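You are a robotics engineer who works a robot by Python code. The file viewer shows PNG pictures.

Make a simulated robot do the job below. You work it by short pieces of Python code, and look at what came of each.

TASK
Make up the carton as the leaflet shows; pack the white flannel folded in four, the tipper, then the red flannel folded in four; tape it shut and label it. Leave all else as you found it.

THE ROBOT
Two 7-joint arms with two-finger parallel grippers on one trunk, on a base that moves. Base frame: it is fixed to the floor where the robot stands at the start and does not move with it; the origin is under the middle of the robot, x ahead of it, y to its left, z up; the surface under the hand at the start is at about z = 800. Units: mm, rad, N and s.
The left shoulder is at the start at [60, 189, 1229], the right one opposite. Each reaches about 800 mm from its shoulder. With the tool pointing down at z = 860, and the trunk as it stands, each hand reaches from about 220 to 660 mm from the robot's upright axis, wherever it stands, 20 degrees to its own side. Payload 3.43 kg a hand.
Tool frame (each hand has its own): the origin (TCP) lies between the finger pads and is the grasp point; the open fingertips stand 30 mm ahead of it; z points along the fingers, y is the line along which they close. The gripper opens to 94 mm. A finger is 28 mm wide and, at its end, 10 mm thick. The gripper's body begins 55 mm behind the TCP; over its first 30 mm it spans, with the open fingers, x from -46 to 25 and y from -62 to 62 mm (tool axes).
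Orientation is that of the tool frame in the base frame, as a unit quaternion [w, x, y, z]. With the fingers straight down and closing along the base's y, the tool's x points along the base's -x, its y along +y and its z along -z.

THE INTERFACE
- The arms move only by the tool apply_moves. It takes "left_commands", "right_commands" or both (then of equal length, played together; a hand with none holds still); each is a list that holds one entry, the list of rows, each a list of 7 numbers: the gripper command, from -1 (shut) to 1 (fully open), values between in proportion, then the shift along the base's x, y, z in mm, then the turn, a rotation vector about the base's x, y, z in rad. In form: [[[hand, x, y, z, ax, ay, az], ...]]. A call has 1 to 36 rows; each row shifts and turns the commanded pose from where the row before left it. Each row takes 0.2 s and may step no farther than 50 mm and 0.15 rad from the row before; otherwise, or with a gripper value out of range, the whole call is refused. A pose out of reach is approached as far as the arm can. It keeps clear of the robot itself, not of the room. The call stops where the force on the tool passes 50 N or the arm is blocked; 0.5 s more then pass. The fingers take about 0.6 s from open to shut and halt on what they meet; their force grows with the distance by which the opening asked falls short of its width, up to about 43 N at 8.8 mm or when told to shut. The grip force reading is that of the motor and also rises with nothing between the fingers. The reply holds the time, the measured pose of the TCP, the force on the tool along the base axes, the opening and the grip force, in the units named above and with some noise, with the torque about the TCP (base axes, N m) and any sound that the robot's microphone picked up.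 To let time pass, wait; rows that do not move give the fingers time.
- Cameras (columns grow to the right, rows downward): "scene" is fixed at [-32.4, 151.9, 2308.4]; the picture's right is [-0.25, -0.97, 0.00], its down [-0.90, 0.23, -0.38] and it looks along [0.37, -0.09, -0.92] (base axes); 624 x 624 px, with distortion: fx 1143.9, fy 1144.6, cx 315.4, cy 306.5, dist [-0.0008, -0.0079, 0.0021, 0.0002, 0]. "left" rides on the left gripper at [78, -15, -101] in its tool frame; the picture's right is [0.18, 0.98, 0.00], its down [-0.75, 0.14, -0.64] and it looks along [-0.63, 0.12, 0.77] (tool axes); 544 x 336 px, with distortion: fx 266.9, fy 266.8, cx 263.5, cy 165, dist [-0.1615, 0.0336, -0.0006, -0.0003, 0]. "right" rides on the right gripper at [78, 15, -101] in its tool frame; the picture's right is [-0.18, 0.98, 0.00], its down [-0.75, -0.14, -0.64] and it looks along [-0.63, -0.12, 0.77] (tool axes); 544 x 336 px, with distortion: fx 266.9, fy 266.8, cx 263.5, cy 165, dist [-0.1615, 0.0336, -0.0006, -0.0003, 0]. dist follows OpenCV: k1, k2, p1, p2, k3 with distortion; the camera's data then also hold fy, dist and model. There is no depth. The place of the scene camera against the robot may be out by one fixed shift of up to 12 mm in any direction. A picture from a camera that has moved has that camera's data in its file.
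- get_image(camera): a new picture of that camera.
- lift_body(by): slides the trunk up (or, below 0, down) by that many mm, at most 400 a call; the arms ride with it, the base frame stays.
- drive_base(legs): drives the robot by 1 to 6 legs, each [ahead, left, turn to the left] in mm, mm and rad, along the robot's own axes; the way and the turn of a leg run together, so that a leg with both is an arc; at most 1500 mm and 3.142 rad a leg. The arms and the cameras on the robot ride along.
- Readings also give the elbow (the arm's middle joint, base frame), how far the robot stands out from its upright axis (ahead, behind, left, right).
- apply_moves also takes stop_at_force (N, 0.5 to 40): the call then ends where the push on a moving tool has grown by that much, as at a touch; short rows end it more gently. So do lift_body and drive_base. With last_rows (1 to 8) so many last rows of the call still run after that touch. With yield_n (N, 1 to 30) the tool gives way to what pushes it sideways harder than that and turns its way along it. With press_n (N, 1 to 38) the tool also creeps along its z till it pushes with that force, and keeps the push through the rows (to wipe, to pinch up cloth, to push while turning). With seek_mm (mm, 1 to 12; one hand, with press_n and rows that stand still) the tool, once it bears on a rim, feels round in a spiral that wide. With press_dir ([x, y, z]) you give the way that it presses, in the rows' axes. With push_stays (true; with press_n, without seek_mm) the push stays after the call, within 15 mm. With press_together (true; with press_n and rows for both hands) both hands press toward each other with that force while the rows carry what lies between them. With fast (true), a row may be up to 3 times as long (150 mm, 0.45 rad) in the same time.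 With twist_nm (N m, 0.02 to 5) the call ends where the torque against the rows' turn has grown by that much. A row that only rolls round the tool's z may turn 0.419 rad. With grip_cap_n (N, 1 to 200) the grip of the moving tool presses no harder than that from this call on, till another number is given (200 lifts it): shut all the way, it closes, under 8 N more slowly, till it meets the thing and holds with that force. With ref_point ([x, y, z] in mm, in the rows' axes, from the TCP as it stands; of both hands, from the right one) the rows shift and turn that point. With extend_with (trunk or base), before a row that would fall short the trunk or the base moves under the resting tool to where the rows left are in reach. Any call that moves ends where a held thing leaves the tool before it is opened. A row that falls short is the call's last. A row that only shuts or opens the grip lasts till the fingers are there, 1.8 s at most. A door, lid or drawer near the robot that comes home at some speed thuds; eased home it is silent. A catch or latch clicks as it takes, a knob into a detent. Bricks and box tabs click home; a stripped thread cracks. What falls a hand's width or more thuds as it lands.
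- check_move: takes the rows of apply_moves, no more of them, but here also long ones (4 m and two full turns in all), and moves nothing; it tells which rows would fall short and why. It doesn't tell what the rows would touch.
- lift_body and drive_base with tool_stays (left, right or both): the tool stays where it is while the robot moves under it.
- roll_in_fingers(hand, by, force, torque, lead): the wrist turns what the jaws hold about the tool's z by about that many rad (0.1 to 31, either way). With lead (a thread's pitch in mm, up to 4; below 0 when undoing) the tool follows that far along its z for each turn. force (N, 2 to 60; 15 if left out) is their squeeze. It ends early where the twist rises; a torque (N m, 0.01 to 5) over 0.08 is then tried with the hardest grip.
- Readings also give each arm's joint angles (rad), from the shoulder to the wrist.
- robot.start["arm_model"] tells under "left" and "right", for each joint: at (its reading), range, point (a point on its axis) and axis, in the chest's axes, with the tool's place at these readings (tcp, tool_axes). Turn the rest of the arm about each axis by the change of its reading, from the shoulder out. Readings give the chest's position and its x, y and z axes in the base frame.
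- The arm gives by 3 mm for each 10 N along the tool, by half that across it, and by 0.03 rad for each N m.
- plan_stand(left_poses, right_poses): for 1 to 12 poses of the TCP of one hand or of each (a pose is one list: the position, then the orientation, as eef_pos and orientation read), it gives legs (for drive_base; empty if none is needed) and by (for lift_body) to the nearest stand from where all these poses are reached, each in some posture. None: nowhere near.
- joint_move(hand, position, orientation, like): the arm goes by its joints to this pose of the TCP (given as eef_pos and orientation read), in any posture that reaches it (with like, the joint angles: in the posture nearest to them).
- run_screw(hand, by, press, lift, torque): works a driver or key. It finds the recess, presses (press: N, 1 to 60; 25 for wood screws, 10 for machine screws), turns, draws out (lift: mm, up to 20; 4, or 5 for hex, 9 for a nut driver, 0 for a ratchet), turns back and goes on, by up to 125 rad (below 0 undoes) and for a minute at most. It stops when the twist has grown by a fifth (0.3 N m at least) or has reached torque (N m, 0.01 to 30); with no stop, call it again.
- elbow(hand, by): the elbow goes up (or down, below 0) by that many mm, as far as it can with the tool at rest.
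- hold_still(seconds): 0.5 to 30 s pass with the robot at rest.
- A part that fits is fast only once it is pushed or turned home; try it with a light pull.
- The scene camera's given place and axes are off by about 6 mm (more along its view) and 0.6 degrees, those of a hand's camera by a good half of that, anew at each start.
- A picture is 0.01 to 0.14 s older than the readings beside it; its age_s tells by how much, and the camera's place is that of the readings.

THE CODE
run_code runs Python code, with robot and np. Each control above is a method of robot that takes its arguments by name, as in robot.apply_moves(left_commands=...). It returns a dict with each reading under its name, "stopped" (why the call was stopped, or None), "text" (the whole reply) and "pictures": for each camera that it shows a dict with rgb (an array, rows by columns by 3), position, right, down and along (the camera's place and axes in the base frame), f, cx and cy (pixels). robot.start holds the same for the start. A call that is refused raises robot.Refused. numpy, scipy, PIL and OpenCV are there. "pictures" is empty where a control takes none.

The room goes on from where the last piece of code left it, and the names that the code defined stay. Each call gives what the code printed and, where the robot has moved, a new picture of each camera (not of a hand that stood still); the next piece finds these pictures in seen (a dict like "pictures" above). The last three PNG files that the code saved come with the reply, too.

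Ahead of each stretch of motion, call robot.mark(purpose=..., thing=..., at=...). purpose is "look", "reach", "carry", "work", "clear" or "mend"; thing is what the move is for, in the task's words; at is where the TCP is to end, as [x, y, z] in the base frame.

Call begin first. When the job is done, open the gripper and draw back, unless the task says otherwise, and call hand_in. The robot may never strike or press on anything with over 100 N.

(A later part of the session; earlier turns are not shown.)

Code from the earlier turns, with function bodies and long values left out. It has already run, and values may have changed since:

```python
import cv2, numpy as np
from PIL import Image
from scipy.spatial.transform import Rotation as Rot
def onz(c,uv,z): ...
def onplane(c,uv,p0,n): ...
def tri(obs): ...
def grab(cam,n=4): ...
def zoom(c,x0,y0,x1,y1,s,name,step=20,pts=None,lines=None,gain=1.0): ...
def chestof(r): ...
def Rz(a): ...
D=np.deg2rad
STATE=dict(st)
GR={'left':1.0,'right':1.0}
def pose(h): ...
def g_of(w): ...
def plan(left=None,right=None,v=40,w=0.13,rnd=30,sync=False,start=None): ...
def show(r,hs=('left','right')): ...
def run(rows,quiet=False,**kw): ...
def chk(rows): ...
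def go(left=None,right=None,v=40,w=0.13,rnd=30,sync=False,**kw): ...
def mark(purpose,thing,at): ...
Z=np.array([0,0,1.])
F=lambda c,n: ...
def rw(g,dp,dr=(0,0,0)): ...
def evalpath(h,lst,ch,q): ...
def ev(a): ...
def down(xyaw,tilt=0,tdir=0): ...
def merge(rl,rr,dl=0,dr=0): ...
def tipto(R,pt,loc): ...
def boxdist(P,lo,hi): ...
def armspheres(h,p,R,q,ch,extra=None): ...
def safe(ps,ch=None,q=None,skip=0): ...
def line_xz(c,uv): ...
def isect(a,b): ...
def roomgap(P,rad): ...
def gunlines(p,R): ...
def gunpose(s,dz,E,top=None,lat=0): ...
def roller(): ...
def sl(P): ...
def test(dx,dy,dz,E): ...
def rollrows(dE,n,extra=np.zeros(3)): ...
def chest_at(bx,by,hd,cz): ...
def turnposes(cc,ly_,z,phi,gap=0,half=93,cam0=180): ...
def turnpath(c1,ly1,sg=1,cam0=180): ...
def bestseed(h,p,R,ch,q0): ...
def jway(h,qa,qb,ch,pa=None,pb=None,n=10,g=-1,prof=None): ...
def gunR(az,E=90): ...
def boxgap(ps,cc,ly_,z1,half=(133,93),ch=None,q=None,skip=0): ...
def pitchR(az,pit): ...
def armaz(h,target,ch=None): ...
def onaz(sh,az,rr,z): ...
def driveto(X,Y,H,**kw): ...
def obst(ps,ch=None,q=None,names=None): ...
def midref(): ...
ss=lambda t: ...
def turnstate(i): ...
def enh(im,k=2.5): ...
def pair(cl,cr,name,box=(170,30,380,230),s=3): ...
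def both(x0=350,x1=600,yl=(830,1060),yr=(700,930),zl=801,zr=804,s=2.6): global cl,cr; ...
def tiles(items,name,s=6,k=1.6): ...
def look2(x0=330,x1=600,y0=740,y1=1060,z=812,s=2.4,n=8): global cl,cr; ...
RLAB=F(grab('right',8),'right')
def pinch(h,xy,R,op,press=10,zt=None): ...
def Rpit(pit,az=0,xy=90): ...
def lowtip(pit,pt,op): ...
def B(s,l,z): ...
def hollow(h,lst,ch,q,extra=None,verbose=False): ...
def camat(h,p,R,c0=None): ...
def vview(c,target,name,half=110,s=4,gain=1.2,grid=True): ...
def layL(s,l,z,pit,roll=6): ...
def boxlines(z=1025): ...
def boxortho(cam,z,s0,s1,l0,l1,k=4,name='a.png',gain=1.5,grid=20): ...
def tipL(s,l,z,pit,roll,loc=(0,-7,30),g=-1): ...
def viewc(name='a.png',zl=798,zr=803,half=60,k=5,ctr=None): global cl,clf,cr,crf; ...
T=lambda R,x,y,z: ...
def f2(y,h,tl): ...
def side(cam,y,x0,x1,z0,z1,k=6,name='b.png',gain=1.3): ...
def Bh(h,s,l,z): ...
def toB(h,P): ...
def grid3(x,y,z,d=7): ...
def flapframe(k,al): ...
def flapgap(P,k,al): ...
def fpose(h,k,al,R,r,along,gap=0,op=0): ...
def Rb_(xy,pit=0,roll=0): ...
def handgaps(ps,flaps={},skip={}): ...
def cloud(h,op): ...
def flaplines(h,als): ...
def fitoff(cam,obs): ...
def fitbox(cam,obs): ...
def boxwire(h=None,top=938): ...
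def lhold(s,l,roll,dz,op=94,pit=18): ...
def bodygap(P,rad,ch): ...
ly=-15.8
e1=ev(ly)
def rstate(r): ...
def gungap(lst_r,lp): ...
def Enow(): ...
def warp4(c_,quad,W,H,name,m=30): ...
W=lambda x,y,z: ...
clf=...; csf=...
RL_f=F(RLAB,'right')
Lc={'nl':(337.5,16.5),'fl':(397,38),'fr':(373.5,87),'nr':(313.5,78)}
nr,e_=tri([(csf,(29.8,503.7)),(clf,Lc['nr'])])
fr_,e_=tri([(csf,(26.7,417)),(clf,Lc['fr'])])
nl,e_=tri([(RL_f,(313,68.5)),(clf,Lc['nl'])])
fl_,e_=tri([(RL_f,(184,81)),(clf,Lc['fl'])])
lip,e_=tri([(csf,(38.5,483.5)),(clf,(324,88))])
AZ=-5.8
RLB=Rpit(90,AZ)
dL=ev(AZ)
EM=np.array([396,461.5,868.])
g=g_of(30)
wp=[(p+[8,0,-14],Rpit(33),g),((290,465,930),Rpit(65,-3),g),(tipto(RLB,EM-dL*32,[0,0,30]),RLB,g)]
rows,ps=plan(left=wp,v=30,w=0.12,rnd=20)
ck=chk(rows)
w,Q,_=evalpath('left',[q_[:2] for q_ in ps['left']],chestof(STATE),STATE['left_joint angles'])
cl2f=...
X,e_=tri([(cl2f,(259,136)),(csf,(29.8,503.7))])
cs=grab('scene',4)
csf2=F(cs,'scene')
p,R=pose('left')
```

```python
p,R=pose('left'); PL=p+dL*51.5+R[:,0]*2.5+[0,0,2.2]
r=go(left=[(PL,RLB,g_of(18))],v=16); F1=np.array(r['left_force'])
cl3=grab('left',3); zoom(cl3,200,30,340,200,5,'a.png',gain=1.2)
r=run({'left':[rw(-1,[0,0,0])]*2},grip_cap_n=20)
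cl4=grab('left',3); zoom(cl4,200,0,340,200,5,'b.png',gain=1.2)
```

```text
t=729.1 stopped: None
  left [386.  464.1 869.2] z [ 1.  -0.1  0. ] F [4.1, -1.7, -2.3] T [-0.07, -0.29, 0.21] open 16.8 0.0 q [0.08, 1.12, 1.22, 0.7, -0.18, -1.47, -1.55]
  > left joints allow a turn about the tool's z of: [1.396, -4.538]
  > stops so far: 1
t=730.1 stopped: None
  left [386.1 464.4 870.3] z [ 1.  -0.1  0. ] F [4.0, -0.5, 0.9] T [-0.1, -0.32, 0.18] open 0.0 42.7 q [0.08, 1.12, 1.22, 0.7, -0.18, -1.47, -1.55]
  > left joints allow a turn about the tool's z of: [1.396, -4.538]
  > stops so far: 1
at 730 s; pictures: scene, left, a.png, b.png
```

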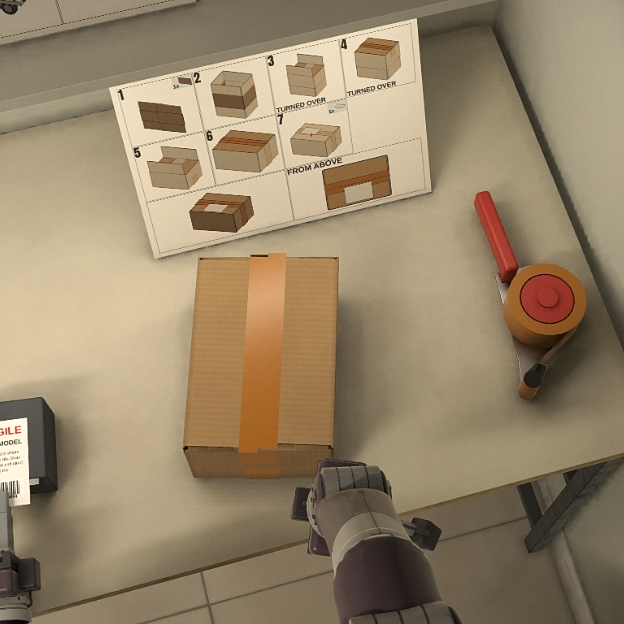

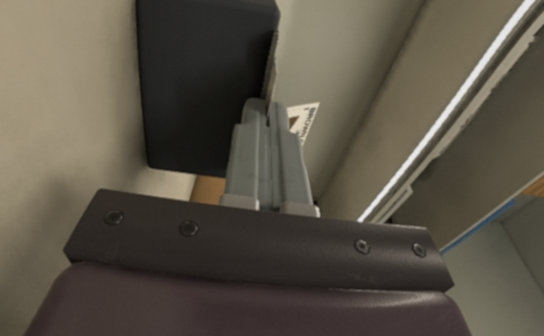

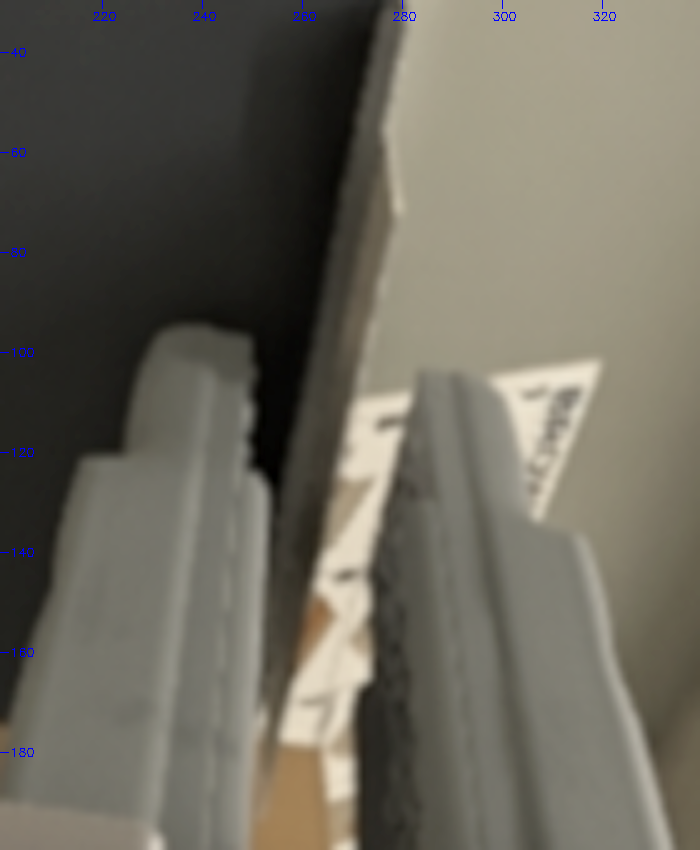

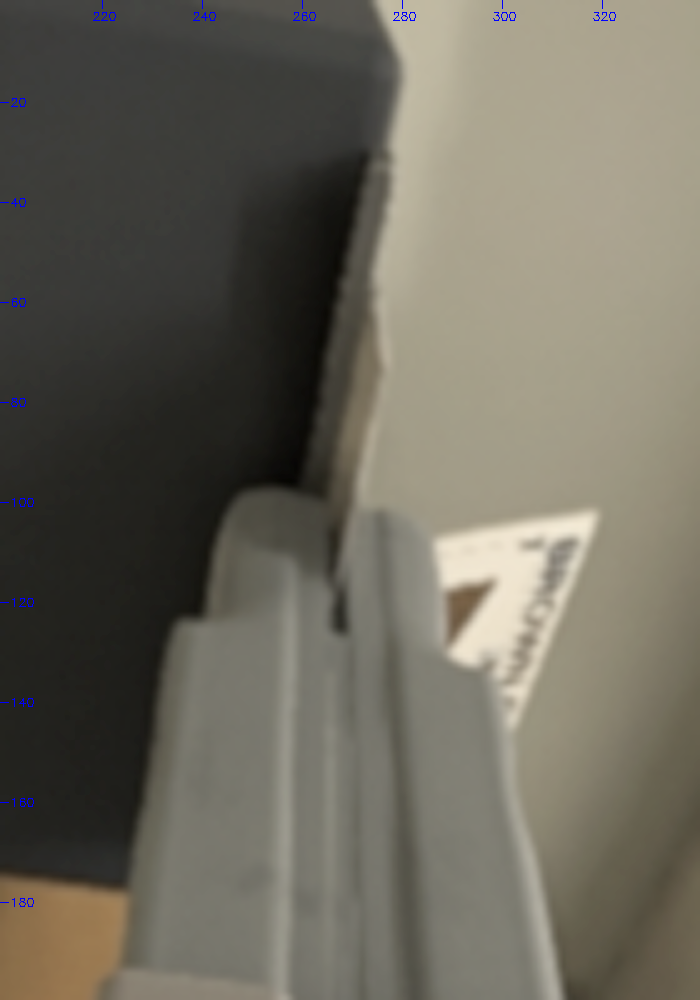

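```python
cs=grab('scene',4); cl=grab('left',4)
Image.fromarray(cv2.resize(cs['rgb'],None,fx=1.6,fy=1.6,interpolation=cv2.INTER_CUBIC)).save('s.png')
Image.fromarray(cv2.resize(cl['rgb'],None,fx=2,fy=2,interpolation=cv2.INTER_CUBIC)).save('l.png')
zoom(cs,0,340,160,560,5,'sz.png')
print(pose('left'),pose('right'),GR,STATE['robot x, y, heading'],STATE['chest position'])
```

```text
(array([386.1, 464.4, 870.3]), array([[ 0.097, -0.003,  0.995],
       [ 0.995,  0.003, -0.097],
       [-0.003,  1.   ,  0.003]])) (array([ 253.6,   72.6, 1070.8]), array([[-0.339, -0.919,  0.203],
       [-0.935,  0.353,  0.039],
       [-0.108, -0.176, -0.978]])) {'left': -1.0, 'right': -1.0} [-175.0, 273.1, -0.0] [-173.4, 272.4, 1200.5]
at 730 s; pictures: s.png, l.png, sz.png
```

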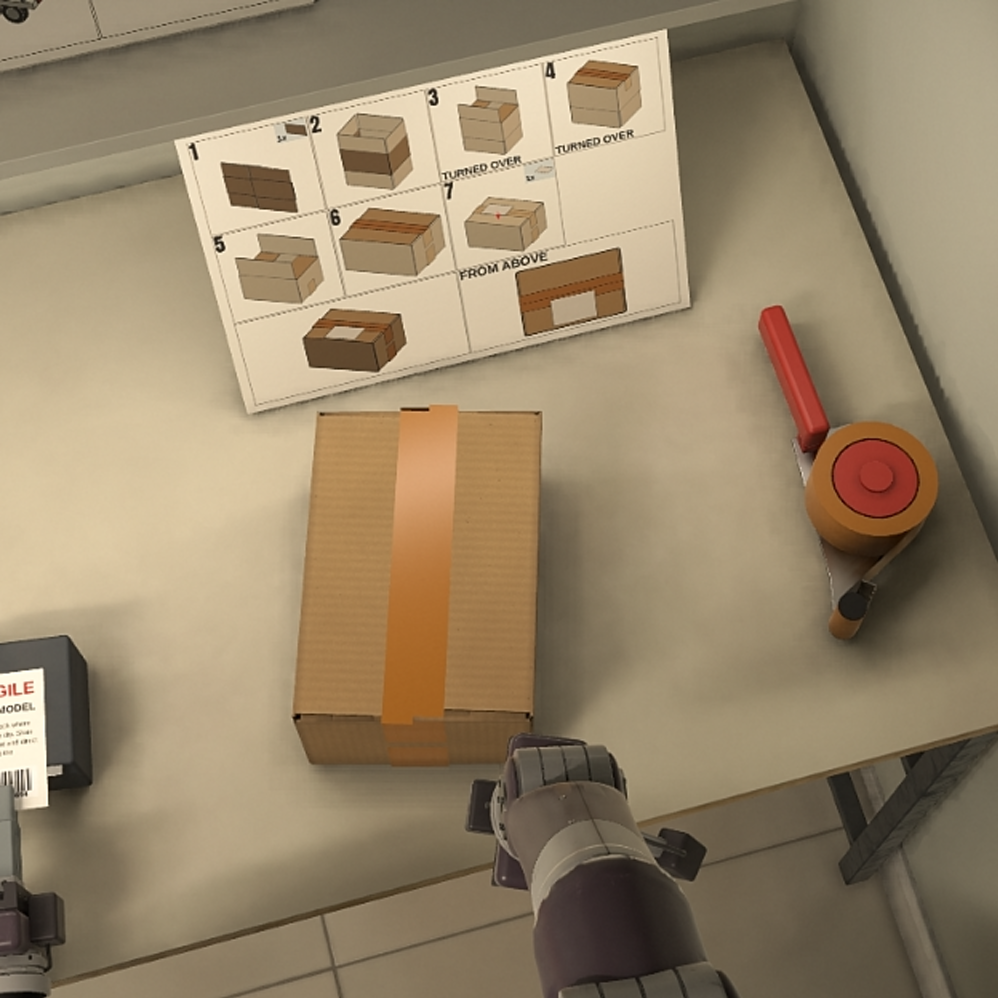

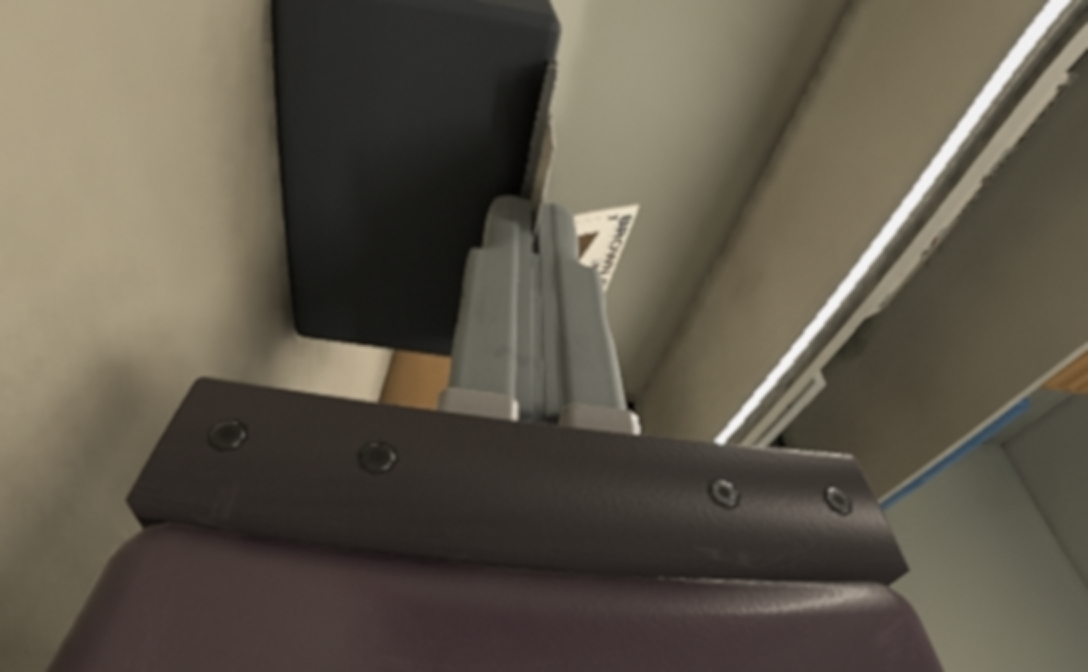

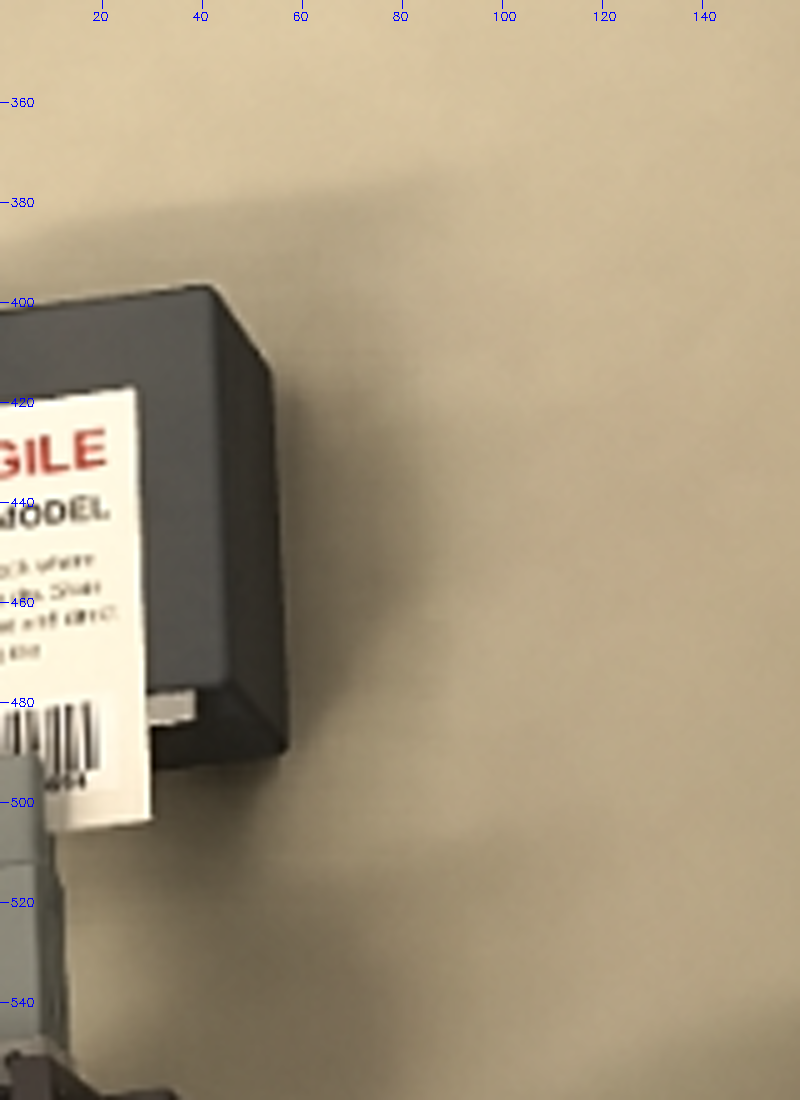

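```python
P,R=pose('left')
tgt=P-dL*30+Z*6
mark('work','label',tgt)
rows={'left':[rw(-1,-dL*5+Z*1.0)]*6}
ck=chk(rows)
if 'short' not in ck['text']:
    r=run(rows,stop_at_force=10)
cs=grab('scene',4); zoom(cs,0,340,160,580,4,'sz.png')
```

```text
6 rows: every row is in reach
t=731.8 stopped: None
  left [355.8 467.  876. ] z [ 1.  -0.1  0. ] F [4.6, -1.3, -2.9] T [-0.07, -0.37, 0.15] open 0.0 42.8 q [0.1, 1.03, 1.31, 0.78, -0.2, -1.55, -1.57]
  > left joints allow a turn about the tool's z of: [1.396, -4.538]
  > stops so far: 1
at 732 s; pictures: scene, left, sz.png
```

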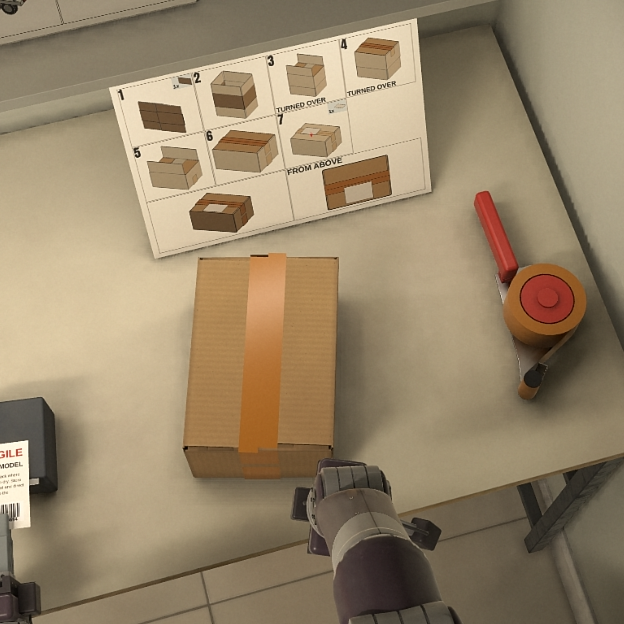

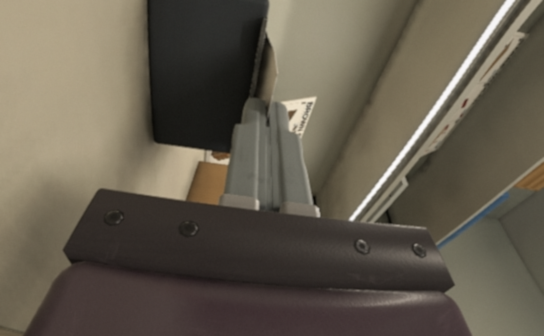

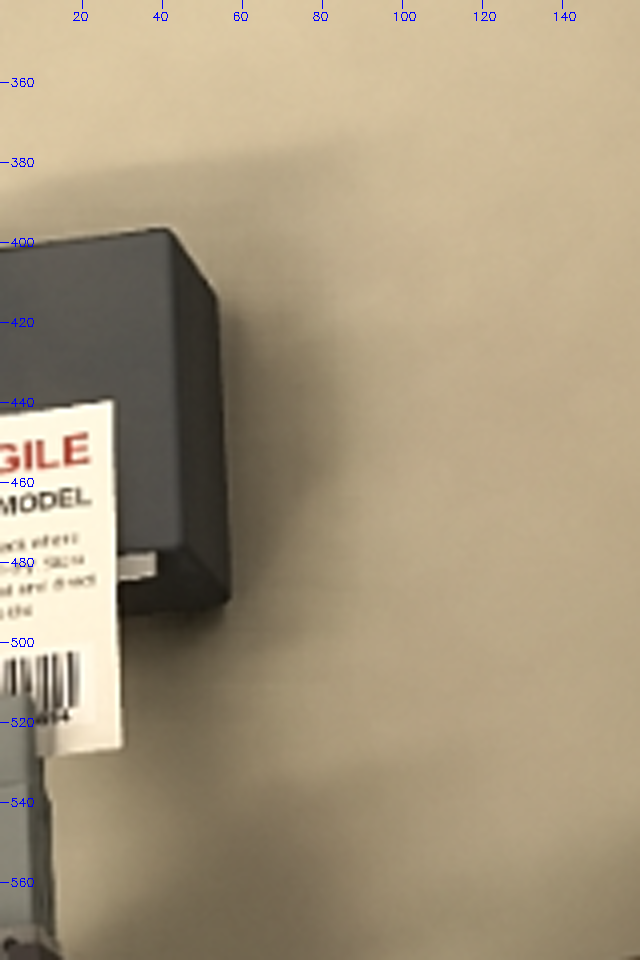

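```python
RLP=Rpit(74,ly)
PLf=T(RLP,*Bh('left',-38,45,937+25))
print('PLf',PLf, RLP.round(2))
P0,R0=pose('left')
qL=np.array(STATE['left_joint angles']); qR=np.array(STATE['right_joint angles'])
def lerpR(R0,R1,t): return Rot.from_rotvec(Rot.from_matrix(R1@R0.T).as_rotvec()*t).as_matrix()@R0
def seg(a,b,n=6): return [(a[0]+(b[0]-a[0])*t,lerpR(a[1],b[1],t)) for t in np.linspace(0,1,n+1)[1:]]
ch0=chestof(STATE)
def xf(p,R,b0,b1):
    # pose riding from base b0 to base b1
    Rr=Rz(D(b1[2]-b0[2])); o0=np.array([b0[0],b0[1],0]); o1=np.array([b1[0],b1[1],0]); return (o1+Rr@(p-o0),Rr@R)
b0=(-175,273.1,0)
for b1 in [(-80,110,5),(-80,60,0),(-60,60,0),(-80,30,0),(-60,110,0),(-80,140,-8)]:
    hov=(PLf+Z*60-e1*15,RLP)
    pre=xf(*hov,b1,b0)
    w1,Q1,_=evalpath('left',seg((P0,R0),(P0+Z*60-dL*15,R0),3)+seg((P0+Z*60-dL*15,R0),pre),ch0,qL)
    ch1=chest_at(*b1,1200)
    back=(PLf-e1*60+Z*12,RLP)
    w2,Q2,_=evalpath('left',seg(hov,(PLf,RLP),3)+seg((PLf,RLP),back,3),ch1,Q1[-1])
    print(b1,'pre',pre[0].round(),'L',round(w1,1),round(w2,1),Q2[2].round(2),Q2[-1].round(2))
    pr0=xf(*pose('right'),b0,b1)
    for xy,tilt,td in[(-110,15,20),(-110,20,20),(-106,20,45),(-106,20,74),(-106,12,74)]:
        Rr=down(xy,tilt,td)
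        pts=[T(Rr,*Bh('right',s,45,939)) for s in(44,0,-44)]
        w3,Q3,_=evalpath('right',seg(pr0,(pts[0]+Z*50,Rr))+[(p,Rr) for p in pts],ch1,qR)
        print('    R',(xy,tilt,td),round(w3,1),Q3[-3].round(2),Q3[-1].round(2))
```

```text
PLf [449.527 157.569 965.269] [[ 0.27  0.27  0.92]
 [ 0.96 -0.08 -0.26]
 [ 0.    0.96 -0.28]]
(-80, 110, 5) pre [ 343.  280. 1025.] L 0.0 0.2 [-0.39  0.47  1.29  1.17  0.02 -1.08 -1.57] [-0.39  0.27  1.41  1.38  0.03 -1.22 -1.57]
    R (-110, 15, 20) 0.1 [-0.25  1.16 -0.05  1.1   0.01  0.67 -0.89] [-0.35  0.9   0.08  1.48 -0.06  0.41 -0.73]
    R (-110, 20, 20) 0.2 [-0.24  1.09 -0.    1.22  0.01  0.49 -0.9 ] [-0.36  0.85  0.12  1.56 -0.12  0.26 -0.66]
    R (-106, 20, 45) 0.1 [-0.18  1.13 -0.01  1.16  0.31  0.59 -1.26] [-0.28  0.87  0.12  1.53  0.44  0.33 -1.32]
    R (-106, 20, 74) 5.3 [-0.13  1.32 -0.2   1.01  0.4   0.88 -1.31] [-0.22  1.03 -0.08  1.51  0.56  0.57 -1.45]
    R (-106, 12, 74) 21.5 [-0.18  1.43 -0.4   1.08  0.22  0.91 -1.15] [-0.27  1.21 -0.38  1.55  0.27  0.67 -1.14]
(-80, 60, 0) pre [ 340.  375. 1025.] L 0.0 0.0 [-0.13  0.4   1.35  1.25 -0.15 -1.15 -1.55] [-0.09  0.22  1.46  1.45 -0.18 -1.28 -1.57]
    R (-110, 15, 20) 3.9 [-0.41  1.4  -0.2   0.81 -0.02  0.87 -0.79] [-0.52  1.08 -0.08  1.33 -0.09  0.55 -0.63]
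    R (-110, 20, 20) 0.1 [-0.42  1.26 -0.08  0.96 -0.04  0.65 -0.78] [-0.53  0.98  0.06  1.37 -0.16  0.39 -0.55]
    R (-106, 20, 45) 0.1 [-0.36  1.29 -0.1   0.91  0.22  0.73 -1.07] [-0.46  0.99  0.05  1.36  0.27  0.42 -1.06]
    R (-106, 20, 74) 25.3 [-0.3   1.31 -0.    0.73  0.36  0.91 -1.18] [-0.4   1.    0.18  1.12  0.45  0.67 -1.22]
    R (-106, 12, 74) 46.8 [-0.35  1.48 -0.39  0.97  0.21  0.91 -1.05] [-0.44  1.21 -0.17  1.19  0.22  0.79 -1.  ]
(-60, 60, 0) pre [ 320.  375. 1025.] L 0.0 0.0 [-0.14  0.35  1.39  1.3  -0.14 -1.2  -1.56] [-0.1   0.18  1.5   1.51 -0.17 -1.33 -1.58]
    R (-110, 15, 20) 0.1 [-0.43  1.25 -0.09  0.96 -0.03  0.75 -0.77] [-0.54  0.98  0.04  1.37 -0.11  0.49 -0.59]
    R (-110, 20, 20) 0.2 [-0.43  1.17 -0.04  1.1  -0.05  0.56 -0.75] [-0.55  0.92  0.09  1.46 -0.21  0.34 -0.49]
    R (-106, 20, 45) 0.2 [-0.37  1.19 -0.05  1.06  0.24  0.63 -1.09] [-0.48  0.93  0.08  1.45  0.3   0.36 -1.07]
    R (-106, 20, 74) 8.2 [-0.31  1.38 -0.21  0.89  0.37  0.91 -1.18] [-0.41  1.07 -0.09  1.41  0.5   0.58 -1.28]
    R (-106, 12, 74) 27.7 [-0.36  1.46 -0.4   1.02  0.21  0.91 -1.04] [-0.46  1.26 -0.39  1.43  0.24  0.72 -1.  ]
(-80, 30, 0) pre [ 340.  405. 1025.] L 0.0 0.0 [-0.03  0.39  1.36  1.26 -0.26 -1.16 -1.53] [ 0.04  0.22  1.47  1.46 -0.32 -1.29 -1.57]
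    R (-110, 15, 20) 15.8 [-0.46  1.46 -0.21  0.71 -0.04  0.91 -0.74] [-0.57  1.15 -0.11  1.24 -0.1   0.61 -0.57]
    R (-110, 20, 20) 0.2 [-0.47  1.34 -0.12  0.84 -0.06  0.73 -0.72] [-0.58  1.04  0.03  1.29 -0.18  0.45 -0.49]
    R (-106, 20, 45) 0.2 [-0.41  1.37 -0.13  0.79  0.18  0.79 -0.99] [-0.51  1.04  0.02  1.29  0.21  0.46 -0.95]
    R (-106, 20, 74) 30.3 [-0.35  1.53 -0.39  0.87  0.35  0.91 -1.12] [-0.45  1.32 -0.4   1.35  0.42  0.68 -1.15]
    R (-106, 12, 74) 53.9 [-0.39  1.5  -0.4   0.93  0.2   0.91 -1.  ] [-0.49  1.38 -0.4   1.17  0.2   0.85 -0.92]
(-60, 110, 0) pre [ 320.  325. 1025.] L 0.0 0.2 [-0.32  0.38  1.37  1.27  0.05 -1.17 -1.58] [-0.33  0.2   1.48  1.48  0.06 -1.31 -1.57]
    R (-110, 15, 20) 0.2 [-0.34  1.16 -0.04  1.11  0.    0.66 -0.88] [-0.45  0.9   0.08  1.49 -0.07  0.41 -0.71]
    R (-110, 20, 20) 0.2 [-0.34  1.08  0.    1.23  0.    0.48 -0.88] [-0.46  0.85  0.12  1.57 -0.15  0.25 -0.63]
    R (-106, 20, 45) 0.1 [-0.28  1.12 -0.01  1.17  0.31  0.58 -1.24] [-0.38  0.86  0.13  1.54  0.44  0.32 -1.31]
    R (-106, 20, 74) 3.6 [-0.23  1.31 -0.19  1.03  0.4   0.86 -1.31] [-0.32  1.02 -0.08  1.51  0.56  0.56 -1.44]
    R (-106, 12, 74) 20.0 [-0.28  1.4  -0.35  1.05  0.22  0.91 -1.14] [-0.37  1.16 -0.3   1.52  0.28  0.66 -1.13]
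(-80, 140, -8) pre [ 332.  366. 1025.] L 0.0 0.0 [-0.26  0.38  1.37  1.27  0.13 -1.17 -1.59] [-0.29  0.2   1.48  1.47  0.15 -1.3  -1.57]
    R (-110, 15, 20) 4.1 [-0.42  1.4  -0.2   0.8   0.02  0.87 -0.96] [-0.51  1.06 -0.06  1.37 -0.01  0.51 -0.84]
    R (-110, 20, 20) 0.1 [-0.42  1.26 -0.08  0.96  0.04  0.65 -0.97] [-0.51  0.96  0.07  1.41 -0.02  0.36 -0.83]
    R (-106, 20, 45) 0.2 [-0.36  1.32 -0.11  0.86  0.26  0.79 -1.23] [-0.44  0.98  0.06  1.37  0.38  0.45 -1.31]
    R (-106, 20, 74) 34.8 [-0.31  1.5  -0.4   0.96  0.39  0.91 -1.32] [-0.38  1.29 -0.4   1.42  0.47  0.71 -1.39]
    R (-106, 12, 74) 53.7 [-0.36  1.47 -0.38  0.98  0.23  0.91 -1.19] [-0.44  1.32 -0.39  1.3   0.24  0.82 -1.15]
at 732 s; pictures: none, as the robot has not moved
```

```python
b1=(-60,110,0)
hov=(PLf+Z*75-e1*15,RLP); pre=xf(*hov,b1,b0)
rows,ps=plan(left=[(P0+Z*55-dL*25,R0,-1),(pre[0],pre[1],-1)],v=30,rnd=35)
safe(ps); ck=chk(rows)
if 'short' not in ck['text']:
    mark('carry','label',pre[0]); r=run(rows)
cl=grab('left',4); Image.fromarray(cv2.resize(cl['rgb'],None,fx=2,fy=2,interpolation=cv2.INTER_CUBIC)).save('l.png')
```

```text
gaps {('left', 'table'): (26, 0), ('left', 'disp'): (13, 0)}
9 rows: every row is in reach
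t=734.2 stopped: None
  left [ 320.3  324.3 1040.2] z [ 0.93 -0.26 -0.27] F [3.2, -1.3, -1.4] T [-0.04, -0.03, 0.07] open 0.0 43.0 q [-0.32, 0.06, 1.32, 1.58, 0.05, -1.11, -1.59]
  > left joints allow a turn about the tool's z of: [1.396, -4.538]
  > stops so far: 1
at 734 s; pictures: scene, left, l.png
```

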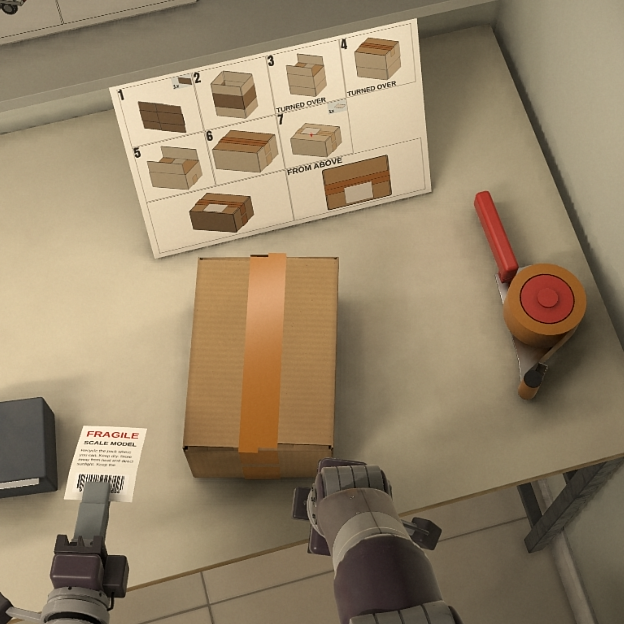

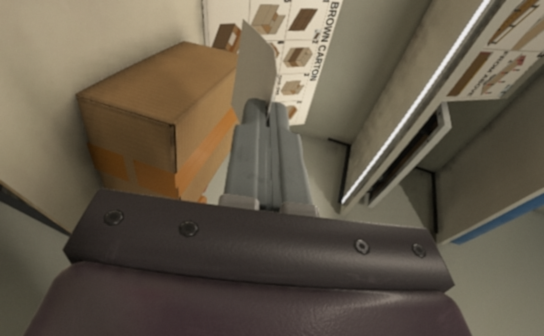

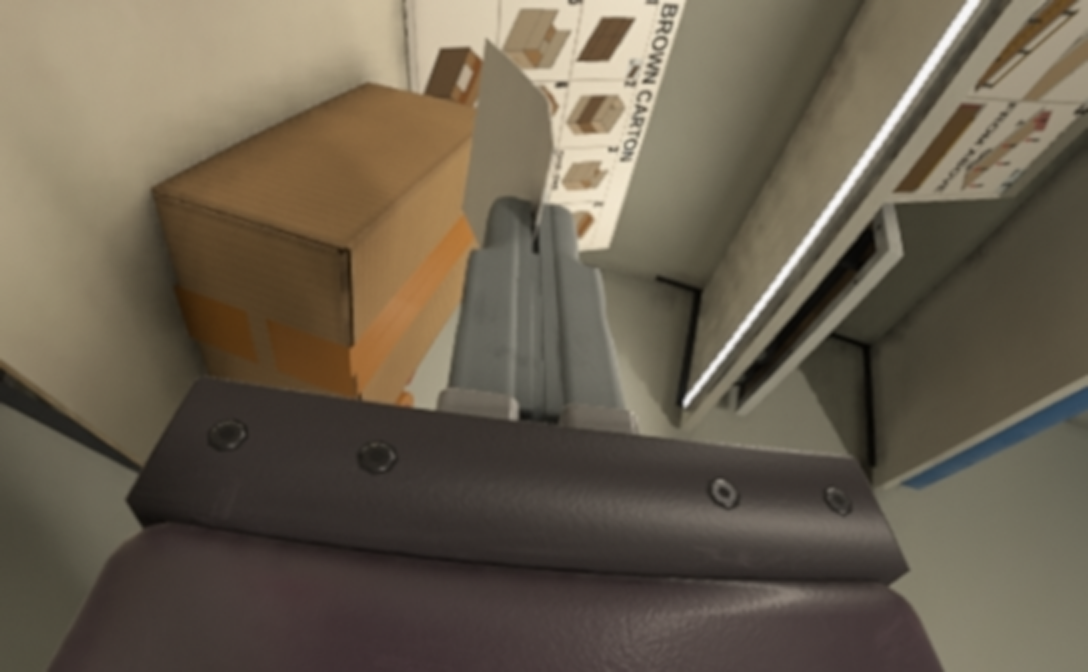

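```python
cs=grab('scene',6); cl=grab('left',6)
zoom(cs,50,410,170,530,7,'sz.png',step=10)
zoom(cl,200,0,320,140,7,'lz.png',step=10)
```

```text
at 734 s; pictures: sz.png, lz.png
```

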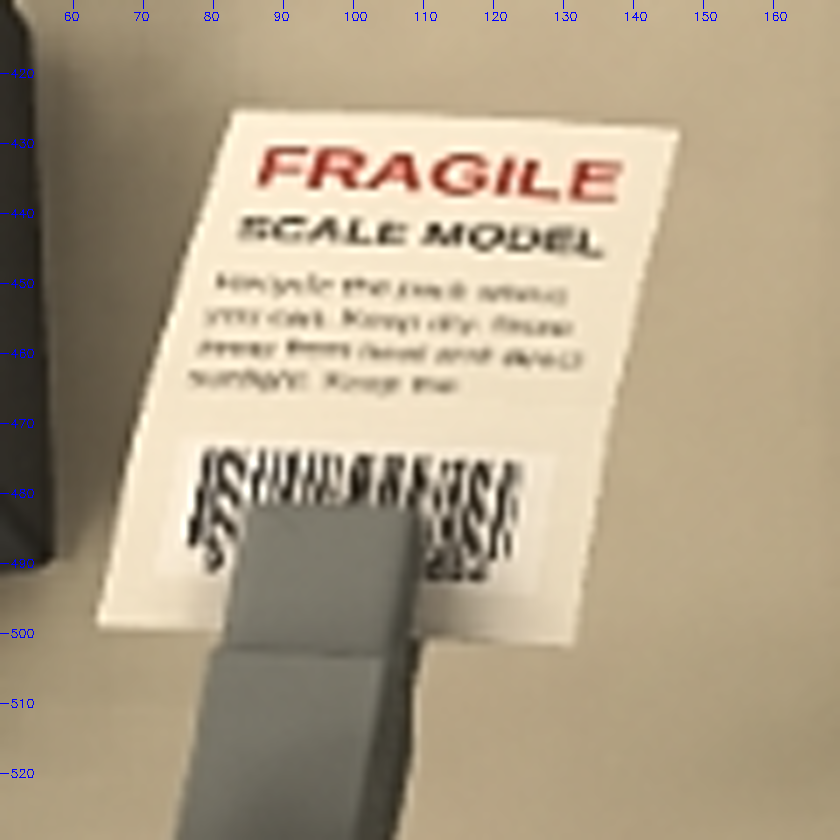

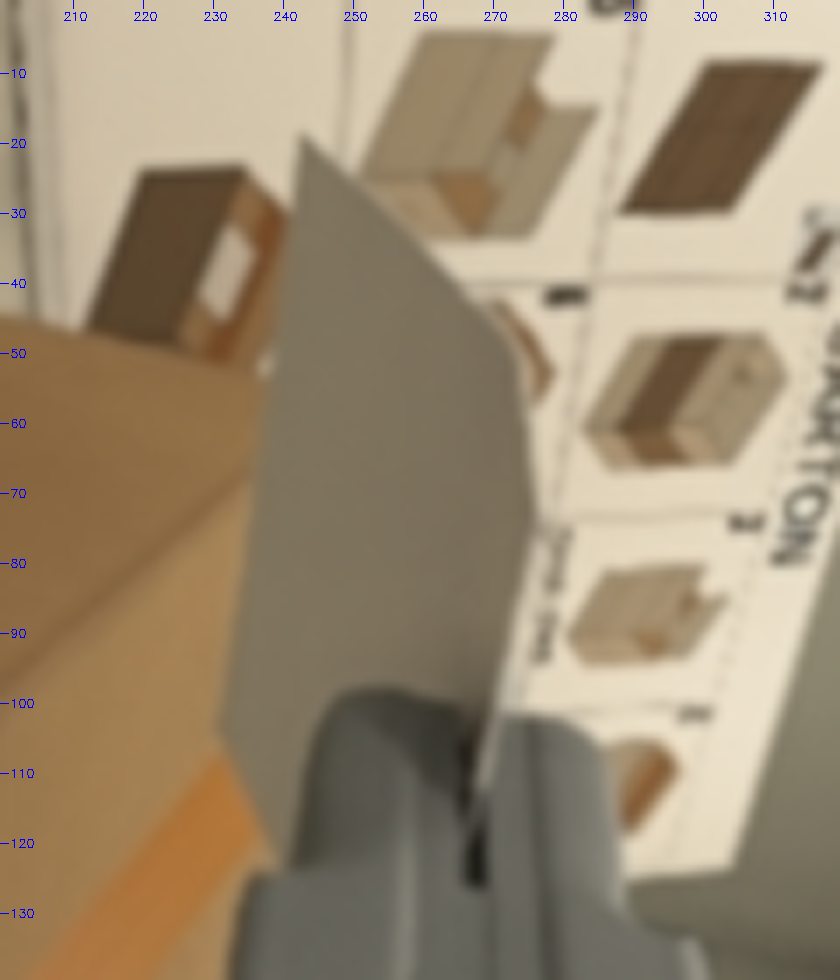

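```python
P,R=pose('left')
for nm,us,ul in[('FL',(83,425.2),(242.3,18.3)),('FR',(146.7,427.8),(230.3,104)),('NL',(63.3,499),(276,74))]:
    X,e=tri([(cs,us),(cl,ul)]); print(nm,X.round(1),np.round(e,1),'tool',((X-P)@R).round(1))
# with the hand camera alone: left edge on plane x=+37.5, right edge on x=-37.5
for nm,ul,x in[('FL',(242.3,18.3),37.5),('mid',(272.5,49),37.5),('NL',(276,74),37.5),('FR',(230.3,104),-37.5)]:
    X=onplane(cl,ul,P+R[:,0]*x,R[:,0]); print(nm,X.round(1),'tool',((X-P)@R).round(1))
for nm,us in[('NL',(63.3,499)),('NR',(131.7,502))]:
    X=onplane(cs,us,P,R[:,1]); print(nm,'tool',((X-P)@R).round(1))
X=onplane(cs,(97,482),P+R[:,1]*10,R[:,1]); print('tip tool',((X-P)@R).round(1))
```

```text
FL [420.6 330.3 987.6] [6.4 6.4] tool [ 33.1 -24.9 105.6]
FR [403.1 257.5 984.2] [8.8 8.8] tool [-41.9 -27.  109.4]
NL [ 325.1  359.9 1036.3] [6.6 6.6] tool [35.5 -5.3 -3.8]
FL [430.8 332.1 986.9] tool [ 37.5 -23.1 114.7]
mid [ 372.3  348.5 1026. ] tool [37.5 -2.1 45.6]
NL [ 338.1  358.2 1036.5] tool [37.5 -1.7  8.6]
FR [413.3 259.1 985. ] tool [-37.5 -23.6 118.3]
NL tool [27.8  0.  -9.9]
NR tool [-49.   -0.  -11.1]
tip tool [-8.9 10.   7.3]
at 734 s; pictures: none, as the robot has not moved
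```

```python
mark('carry','label',hov[0])
r=driveto(-60,110,0); show(r)
cs=grab('scene',6); cl=grab('left',4)
zoom(cs,150,240,370,500,4,'sz.png',step=20)
Image.fromarray(cv2.resize(cl['rgb'],None,fx=2,fy=2,interpolation=cv2.INTER_CUBIC)).save('l.png')
print(toB('left',pose('left')[0]).round(1),toB('right',pose('right')[0]).round(1))
```

```text
base [-61.2, 103.2, -0.007] chest [-57.8, 105.9, 1200.3]
t=736.2 stopped: None
  left [ 436.1  158.4 1039.5] z [ 0.92 -0.27 -0.28] F [3.1, -1.3, -0.9] T [-0.01, 0.03, 0.08] open 0.0 42.8 q [-0.32, 0.06, 1.31, 1.58, 0.05, -1.1, -1.58]
  right [ 369.4  -94.7 1069.9] z [ 0.2   0.04 -0.98] F [0.3, -0.3, 0.0] T [0.05, 0.05, 0.01] open 0.0 31.9 q [0.06, 0.31, 0.15, 2.1, 0.14, 0.38, -1.39]
  > stops so far: 1
[[ -80.    42.1 1044.5]] [[ -83.3 -218.1 1067.9]]
at 736 s; pictures: scene, right, left, sz.png, l.png
```

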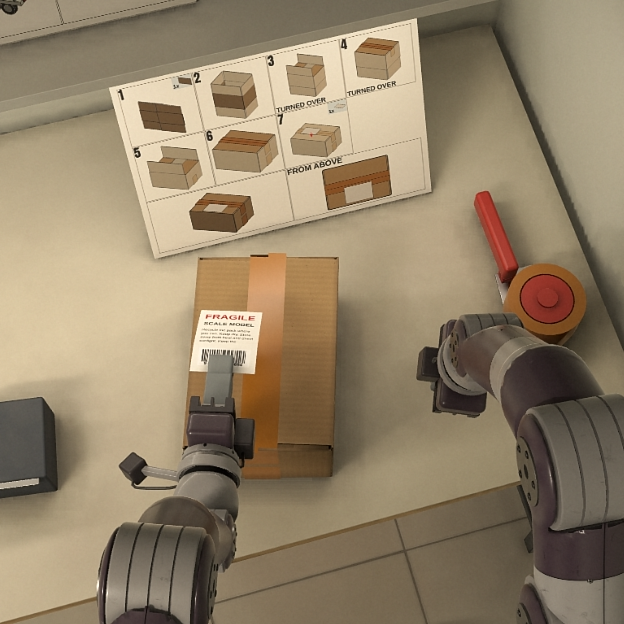

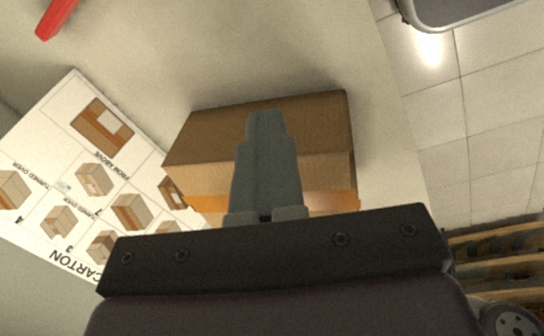

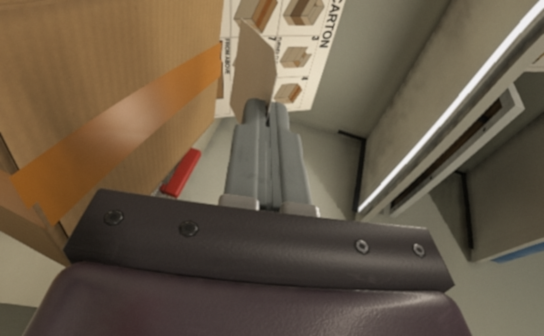

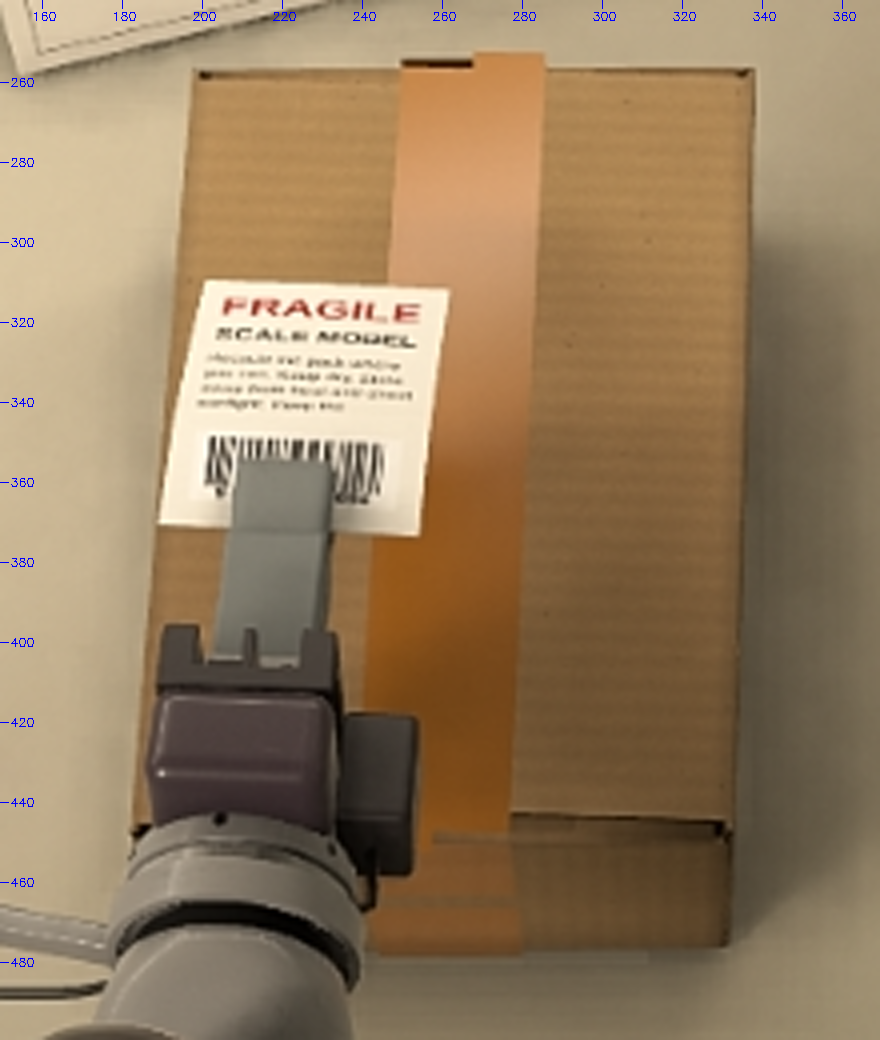

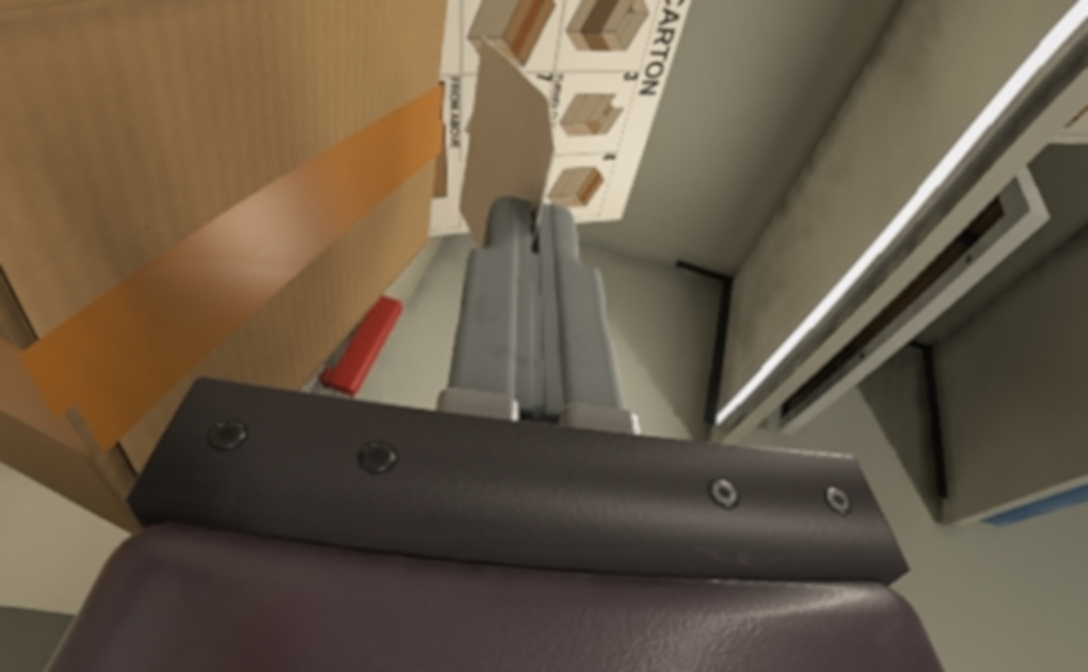

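```python
C=np.array([onplane(cs,u,[0,0,938],Z) for u in[(198,257),(338.5,257),(332.7,448.3),(182.3,448.3)]])
cc=C.mean(0); a1=(C[0]+C[1]-C[2]-C[3]); lys=np.degrees(np.arctan2(a1[1],a1[0])); a2=C[0]+C[3]-C[1]-C[2]
print(cc,lys,np.degrees(np.arctan2(a2[1],a2[0]))-90)
def sB(u,z): return ((onplane(cs,u,[0,0,z],Z)-[cc[0],cc[1],0])@Rz(D(lys))).round(1)
print('corners',[sB(u,938) for u in[(198,257),(338.5,257),(332.7,448.3),(182.3,448.3)]])
print('tape',sB((249.5,262),939),sB((285.5,262),939),sB((241.5,400),939),sB((279,400),939))
print('label',sB((200.7,309.3),991),sB((261.7,311.8),991),sB((254,373.3),1042),sB((189,370.3),1042))
P,R=pose('left')
print('told',[toB('left',P+R@np.array(v)).round(1) for v in[(37.5,-23,116),(-37.5,-23,116),(-37.5,0,10),(37.5,0,10)]])
zoom(cs,270,90,430,225,6,'lf.png',step=0)
```

```text
[476.051  91.537 938.   ] -16.283168357584294 -14.28159654880183
corners [array([126.7,  92.7, 938. ]), array([133.2, -92.7, 938. ]), array([-126.7,  -92.6,  938. ]), array([-133.2,   92.6,  938. ])]
tape [121.3  24.2 939. ] [123.  -23.1 939. ] [-68.8  23.4 939. ] [-67.1 -23.6 939. ]
label [ 30.8  77.1 991. ] [ 30.1   1.  991. ] [ -68.5    2.6 1042. ] [ -67.4   78.9 1042. ]
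told [array([[ 25.2,  79.2, 990.1]]), array([[ 24.8,   4.2, 990. ]]), array([[ -70.6,    4.6, 1041.6]]), array([[ -70.2,   79.6, 1041.8]])]
at 736 s; pictures: lf.png
```

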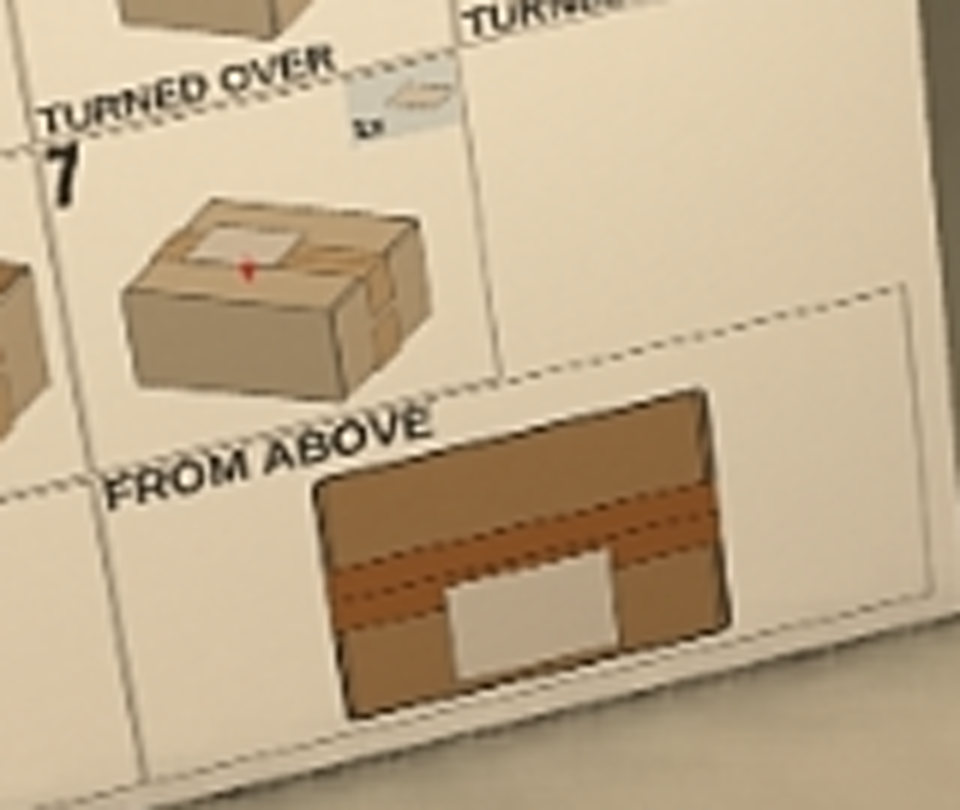

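```python
TOP=937.0; LAT=47.5
def Lp(s,z,pit): return (Bh('left',s,LAT,TOP+z),Rpit(90-pit,ly+0.3),-1)
RPN=down(ly,15,ly); gP=g_of(20)
def Rtip(s,z,lat=46): return T(RPN,*Bh('right',s,lat,z))
wl=[Lp(-48,72,21),Lp(-49,63,22),Lp(-56.5,50,25),Lp(-60,35,28)]
wr=[(Rtip(25,1040,-70),lerpR(pose('right')[1],RPN,0.6),gP),(Rtip(35,1000),RPN,gP)]
rl,psl=plan(left=wl,v=12,w=0.05,rnd=8); rr,psr=plan(right=wr,v=32,w=0.14,rnd=40)
print(len(rl['left']),len(rr['right']))
rows=merge(rl['left'],rr['right'])
n=len(rows['left']); ps={'left':psl['left']+[psl['left'][-1]]*(n-len(psl['left'])),'right':psr['right']+[psr['right'][-1]]*(n-len(psr['right']))}
safe(ps); handgaps(ps); ck=chk(rows)
pl=ps['left'][-1]; 
handgaps({'left':[(pl[0],pl[1],g_of(16))],'right':[(Rtip(35,941),RPN,gP)]})
Cl=toB('left',pl[0]+cloud('left',16)@pl[1].T); m=(Cl[:,0]>-140)&(abs(Cl[:,1])<100); print('lowest over carton',Cl[m][np.argmin(Cl[m][:,2])].round(1))
w,Q,_=evalpath('right',[p[:2] for p in ps['right']]+[(Rtip(s,941),RPN) for s in(35,0,-38)],chestof(STATE),np.array(STATE['right_joint angles'])); print(w,Q[[0,4,8,-4,-3,-2,-1]].round(2))
```

```text
9 13
gaps {('right', 'shelf'): (86, 12), 'arms': (58, 12)}
handgaps {'hands': (59, 12)}
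13 rows: every row is in reach
handgaps {'hands': (26, 0)}
lowest over carton [-42.8  33.6 942.5]
0.10197014191320056 [[ 0.02  0.34  0.14  2.06  0.1   0.4  -1.4 ]
 [-0.16  0.57  0.06  1.74 -0.08  0.58 -1.62]
 [-0.3   0.84 -0.03  1.4  -0.17  0.75 -1.98]
 [-0.43  1.09 -0.1   1.08 -0.22  0.87 -2.31]
 [-0.43  1.18 -0.06  1.06 -0.25  0.77 -2.28]
 [-0.48  1.07 -0.    1.23 -0.29  0.67 -2.18]
 [-0.53  0.97  0.05  1.38 -0.34  0.59 -2.07]]
at 736 s; pictures: scene
```

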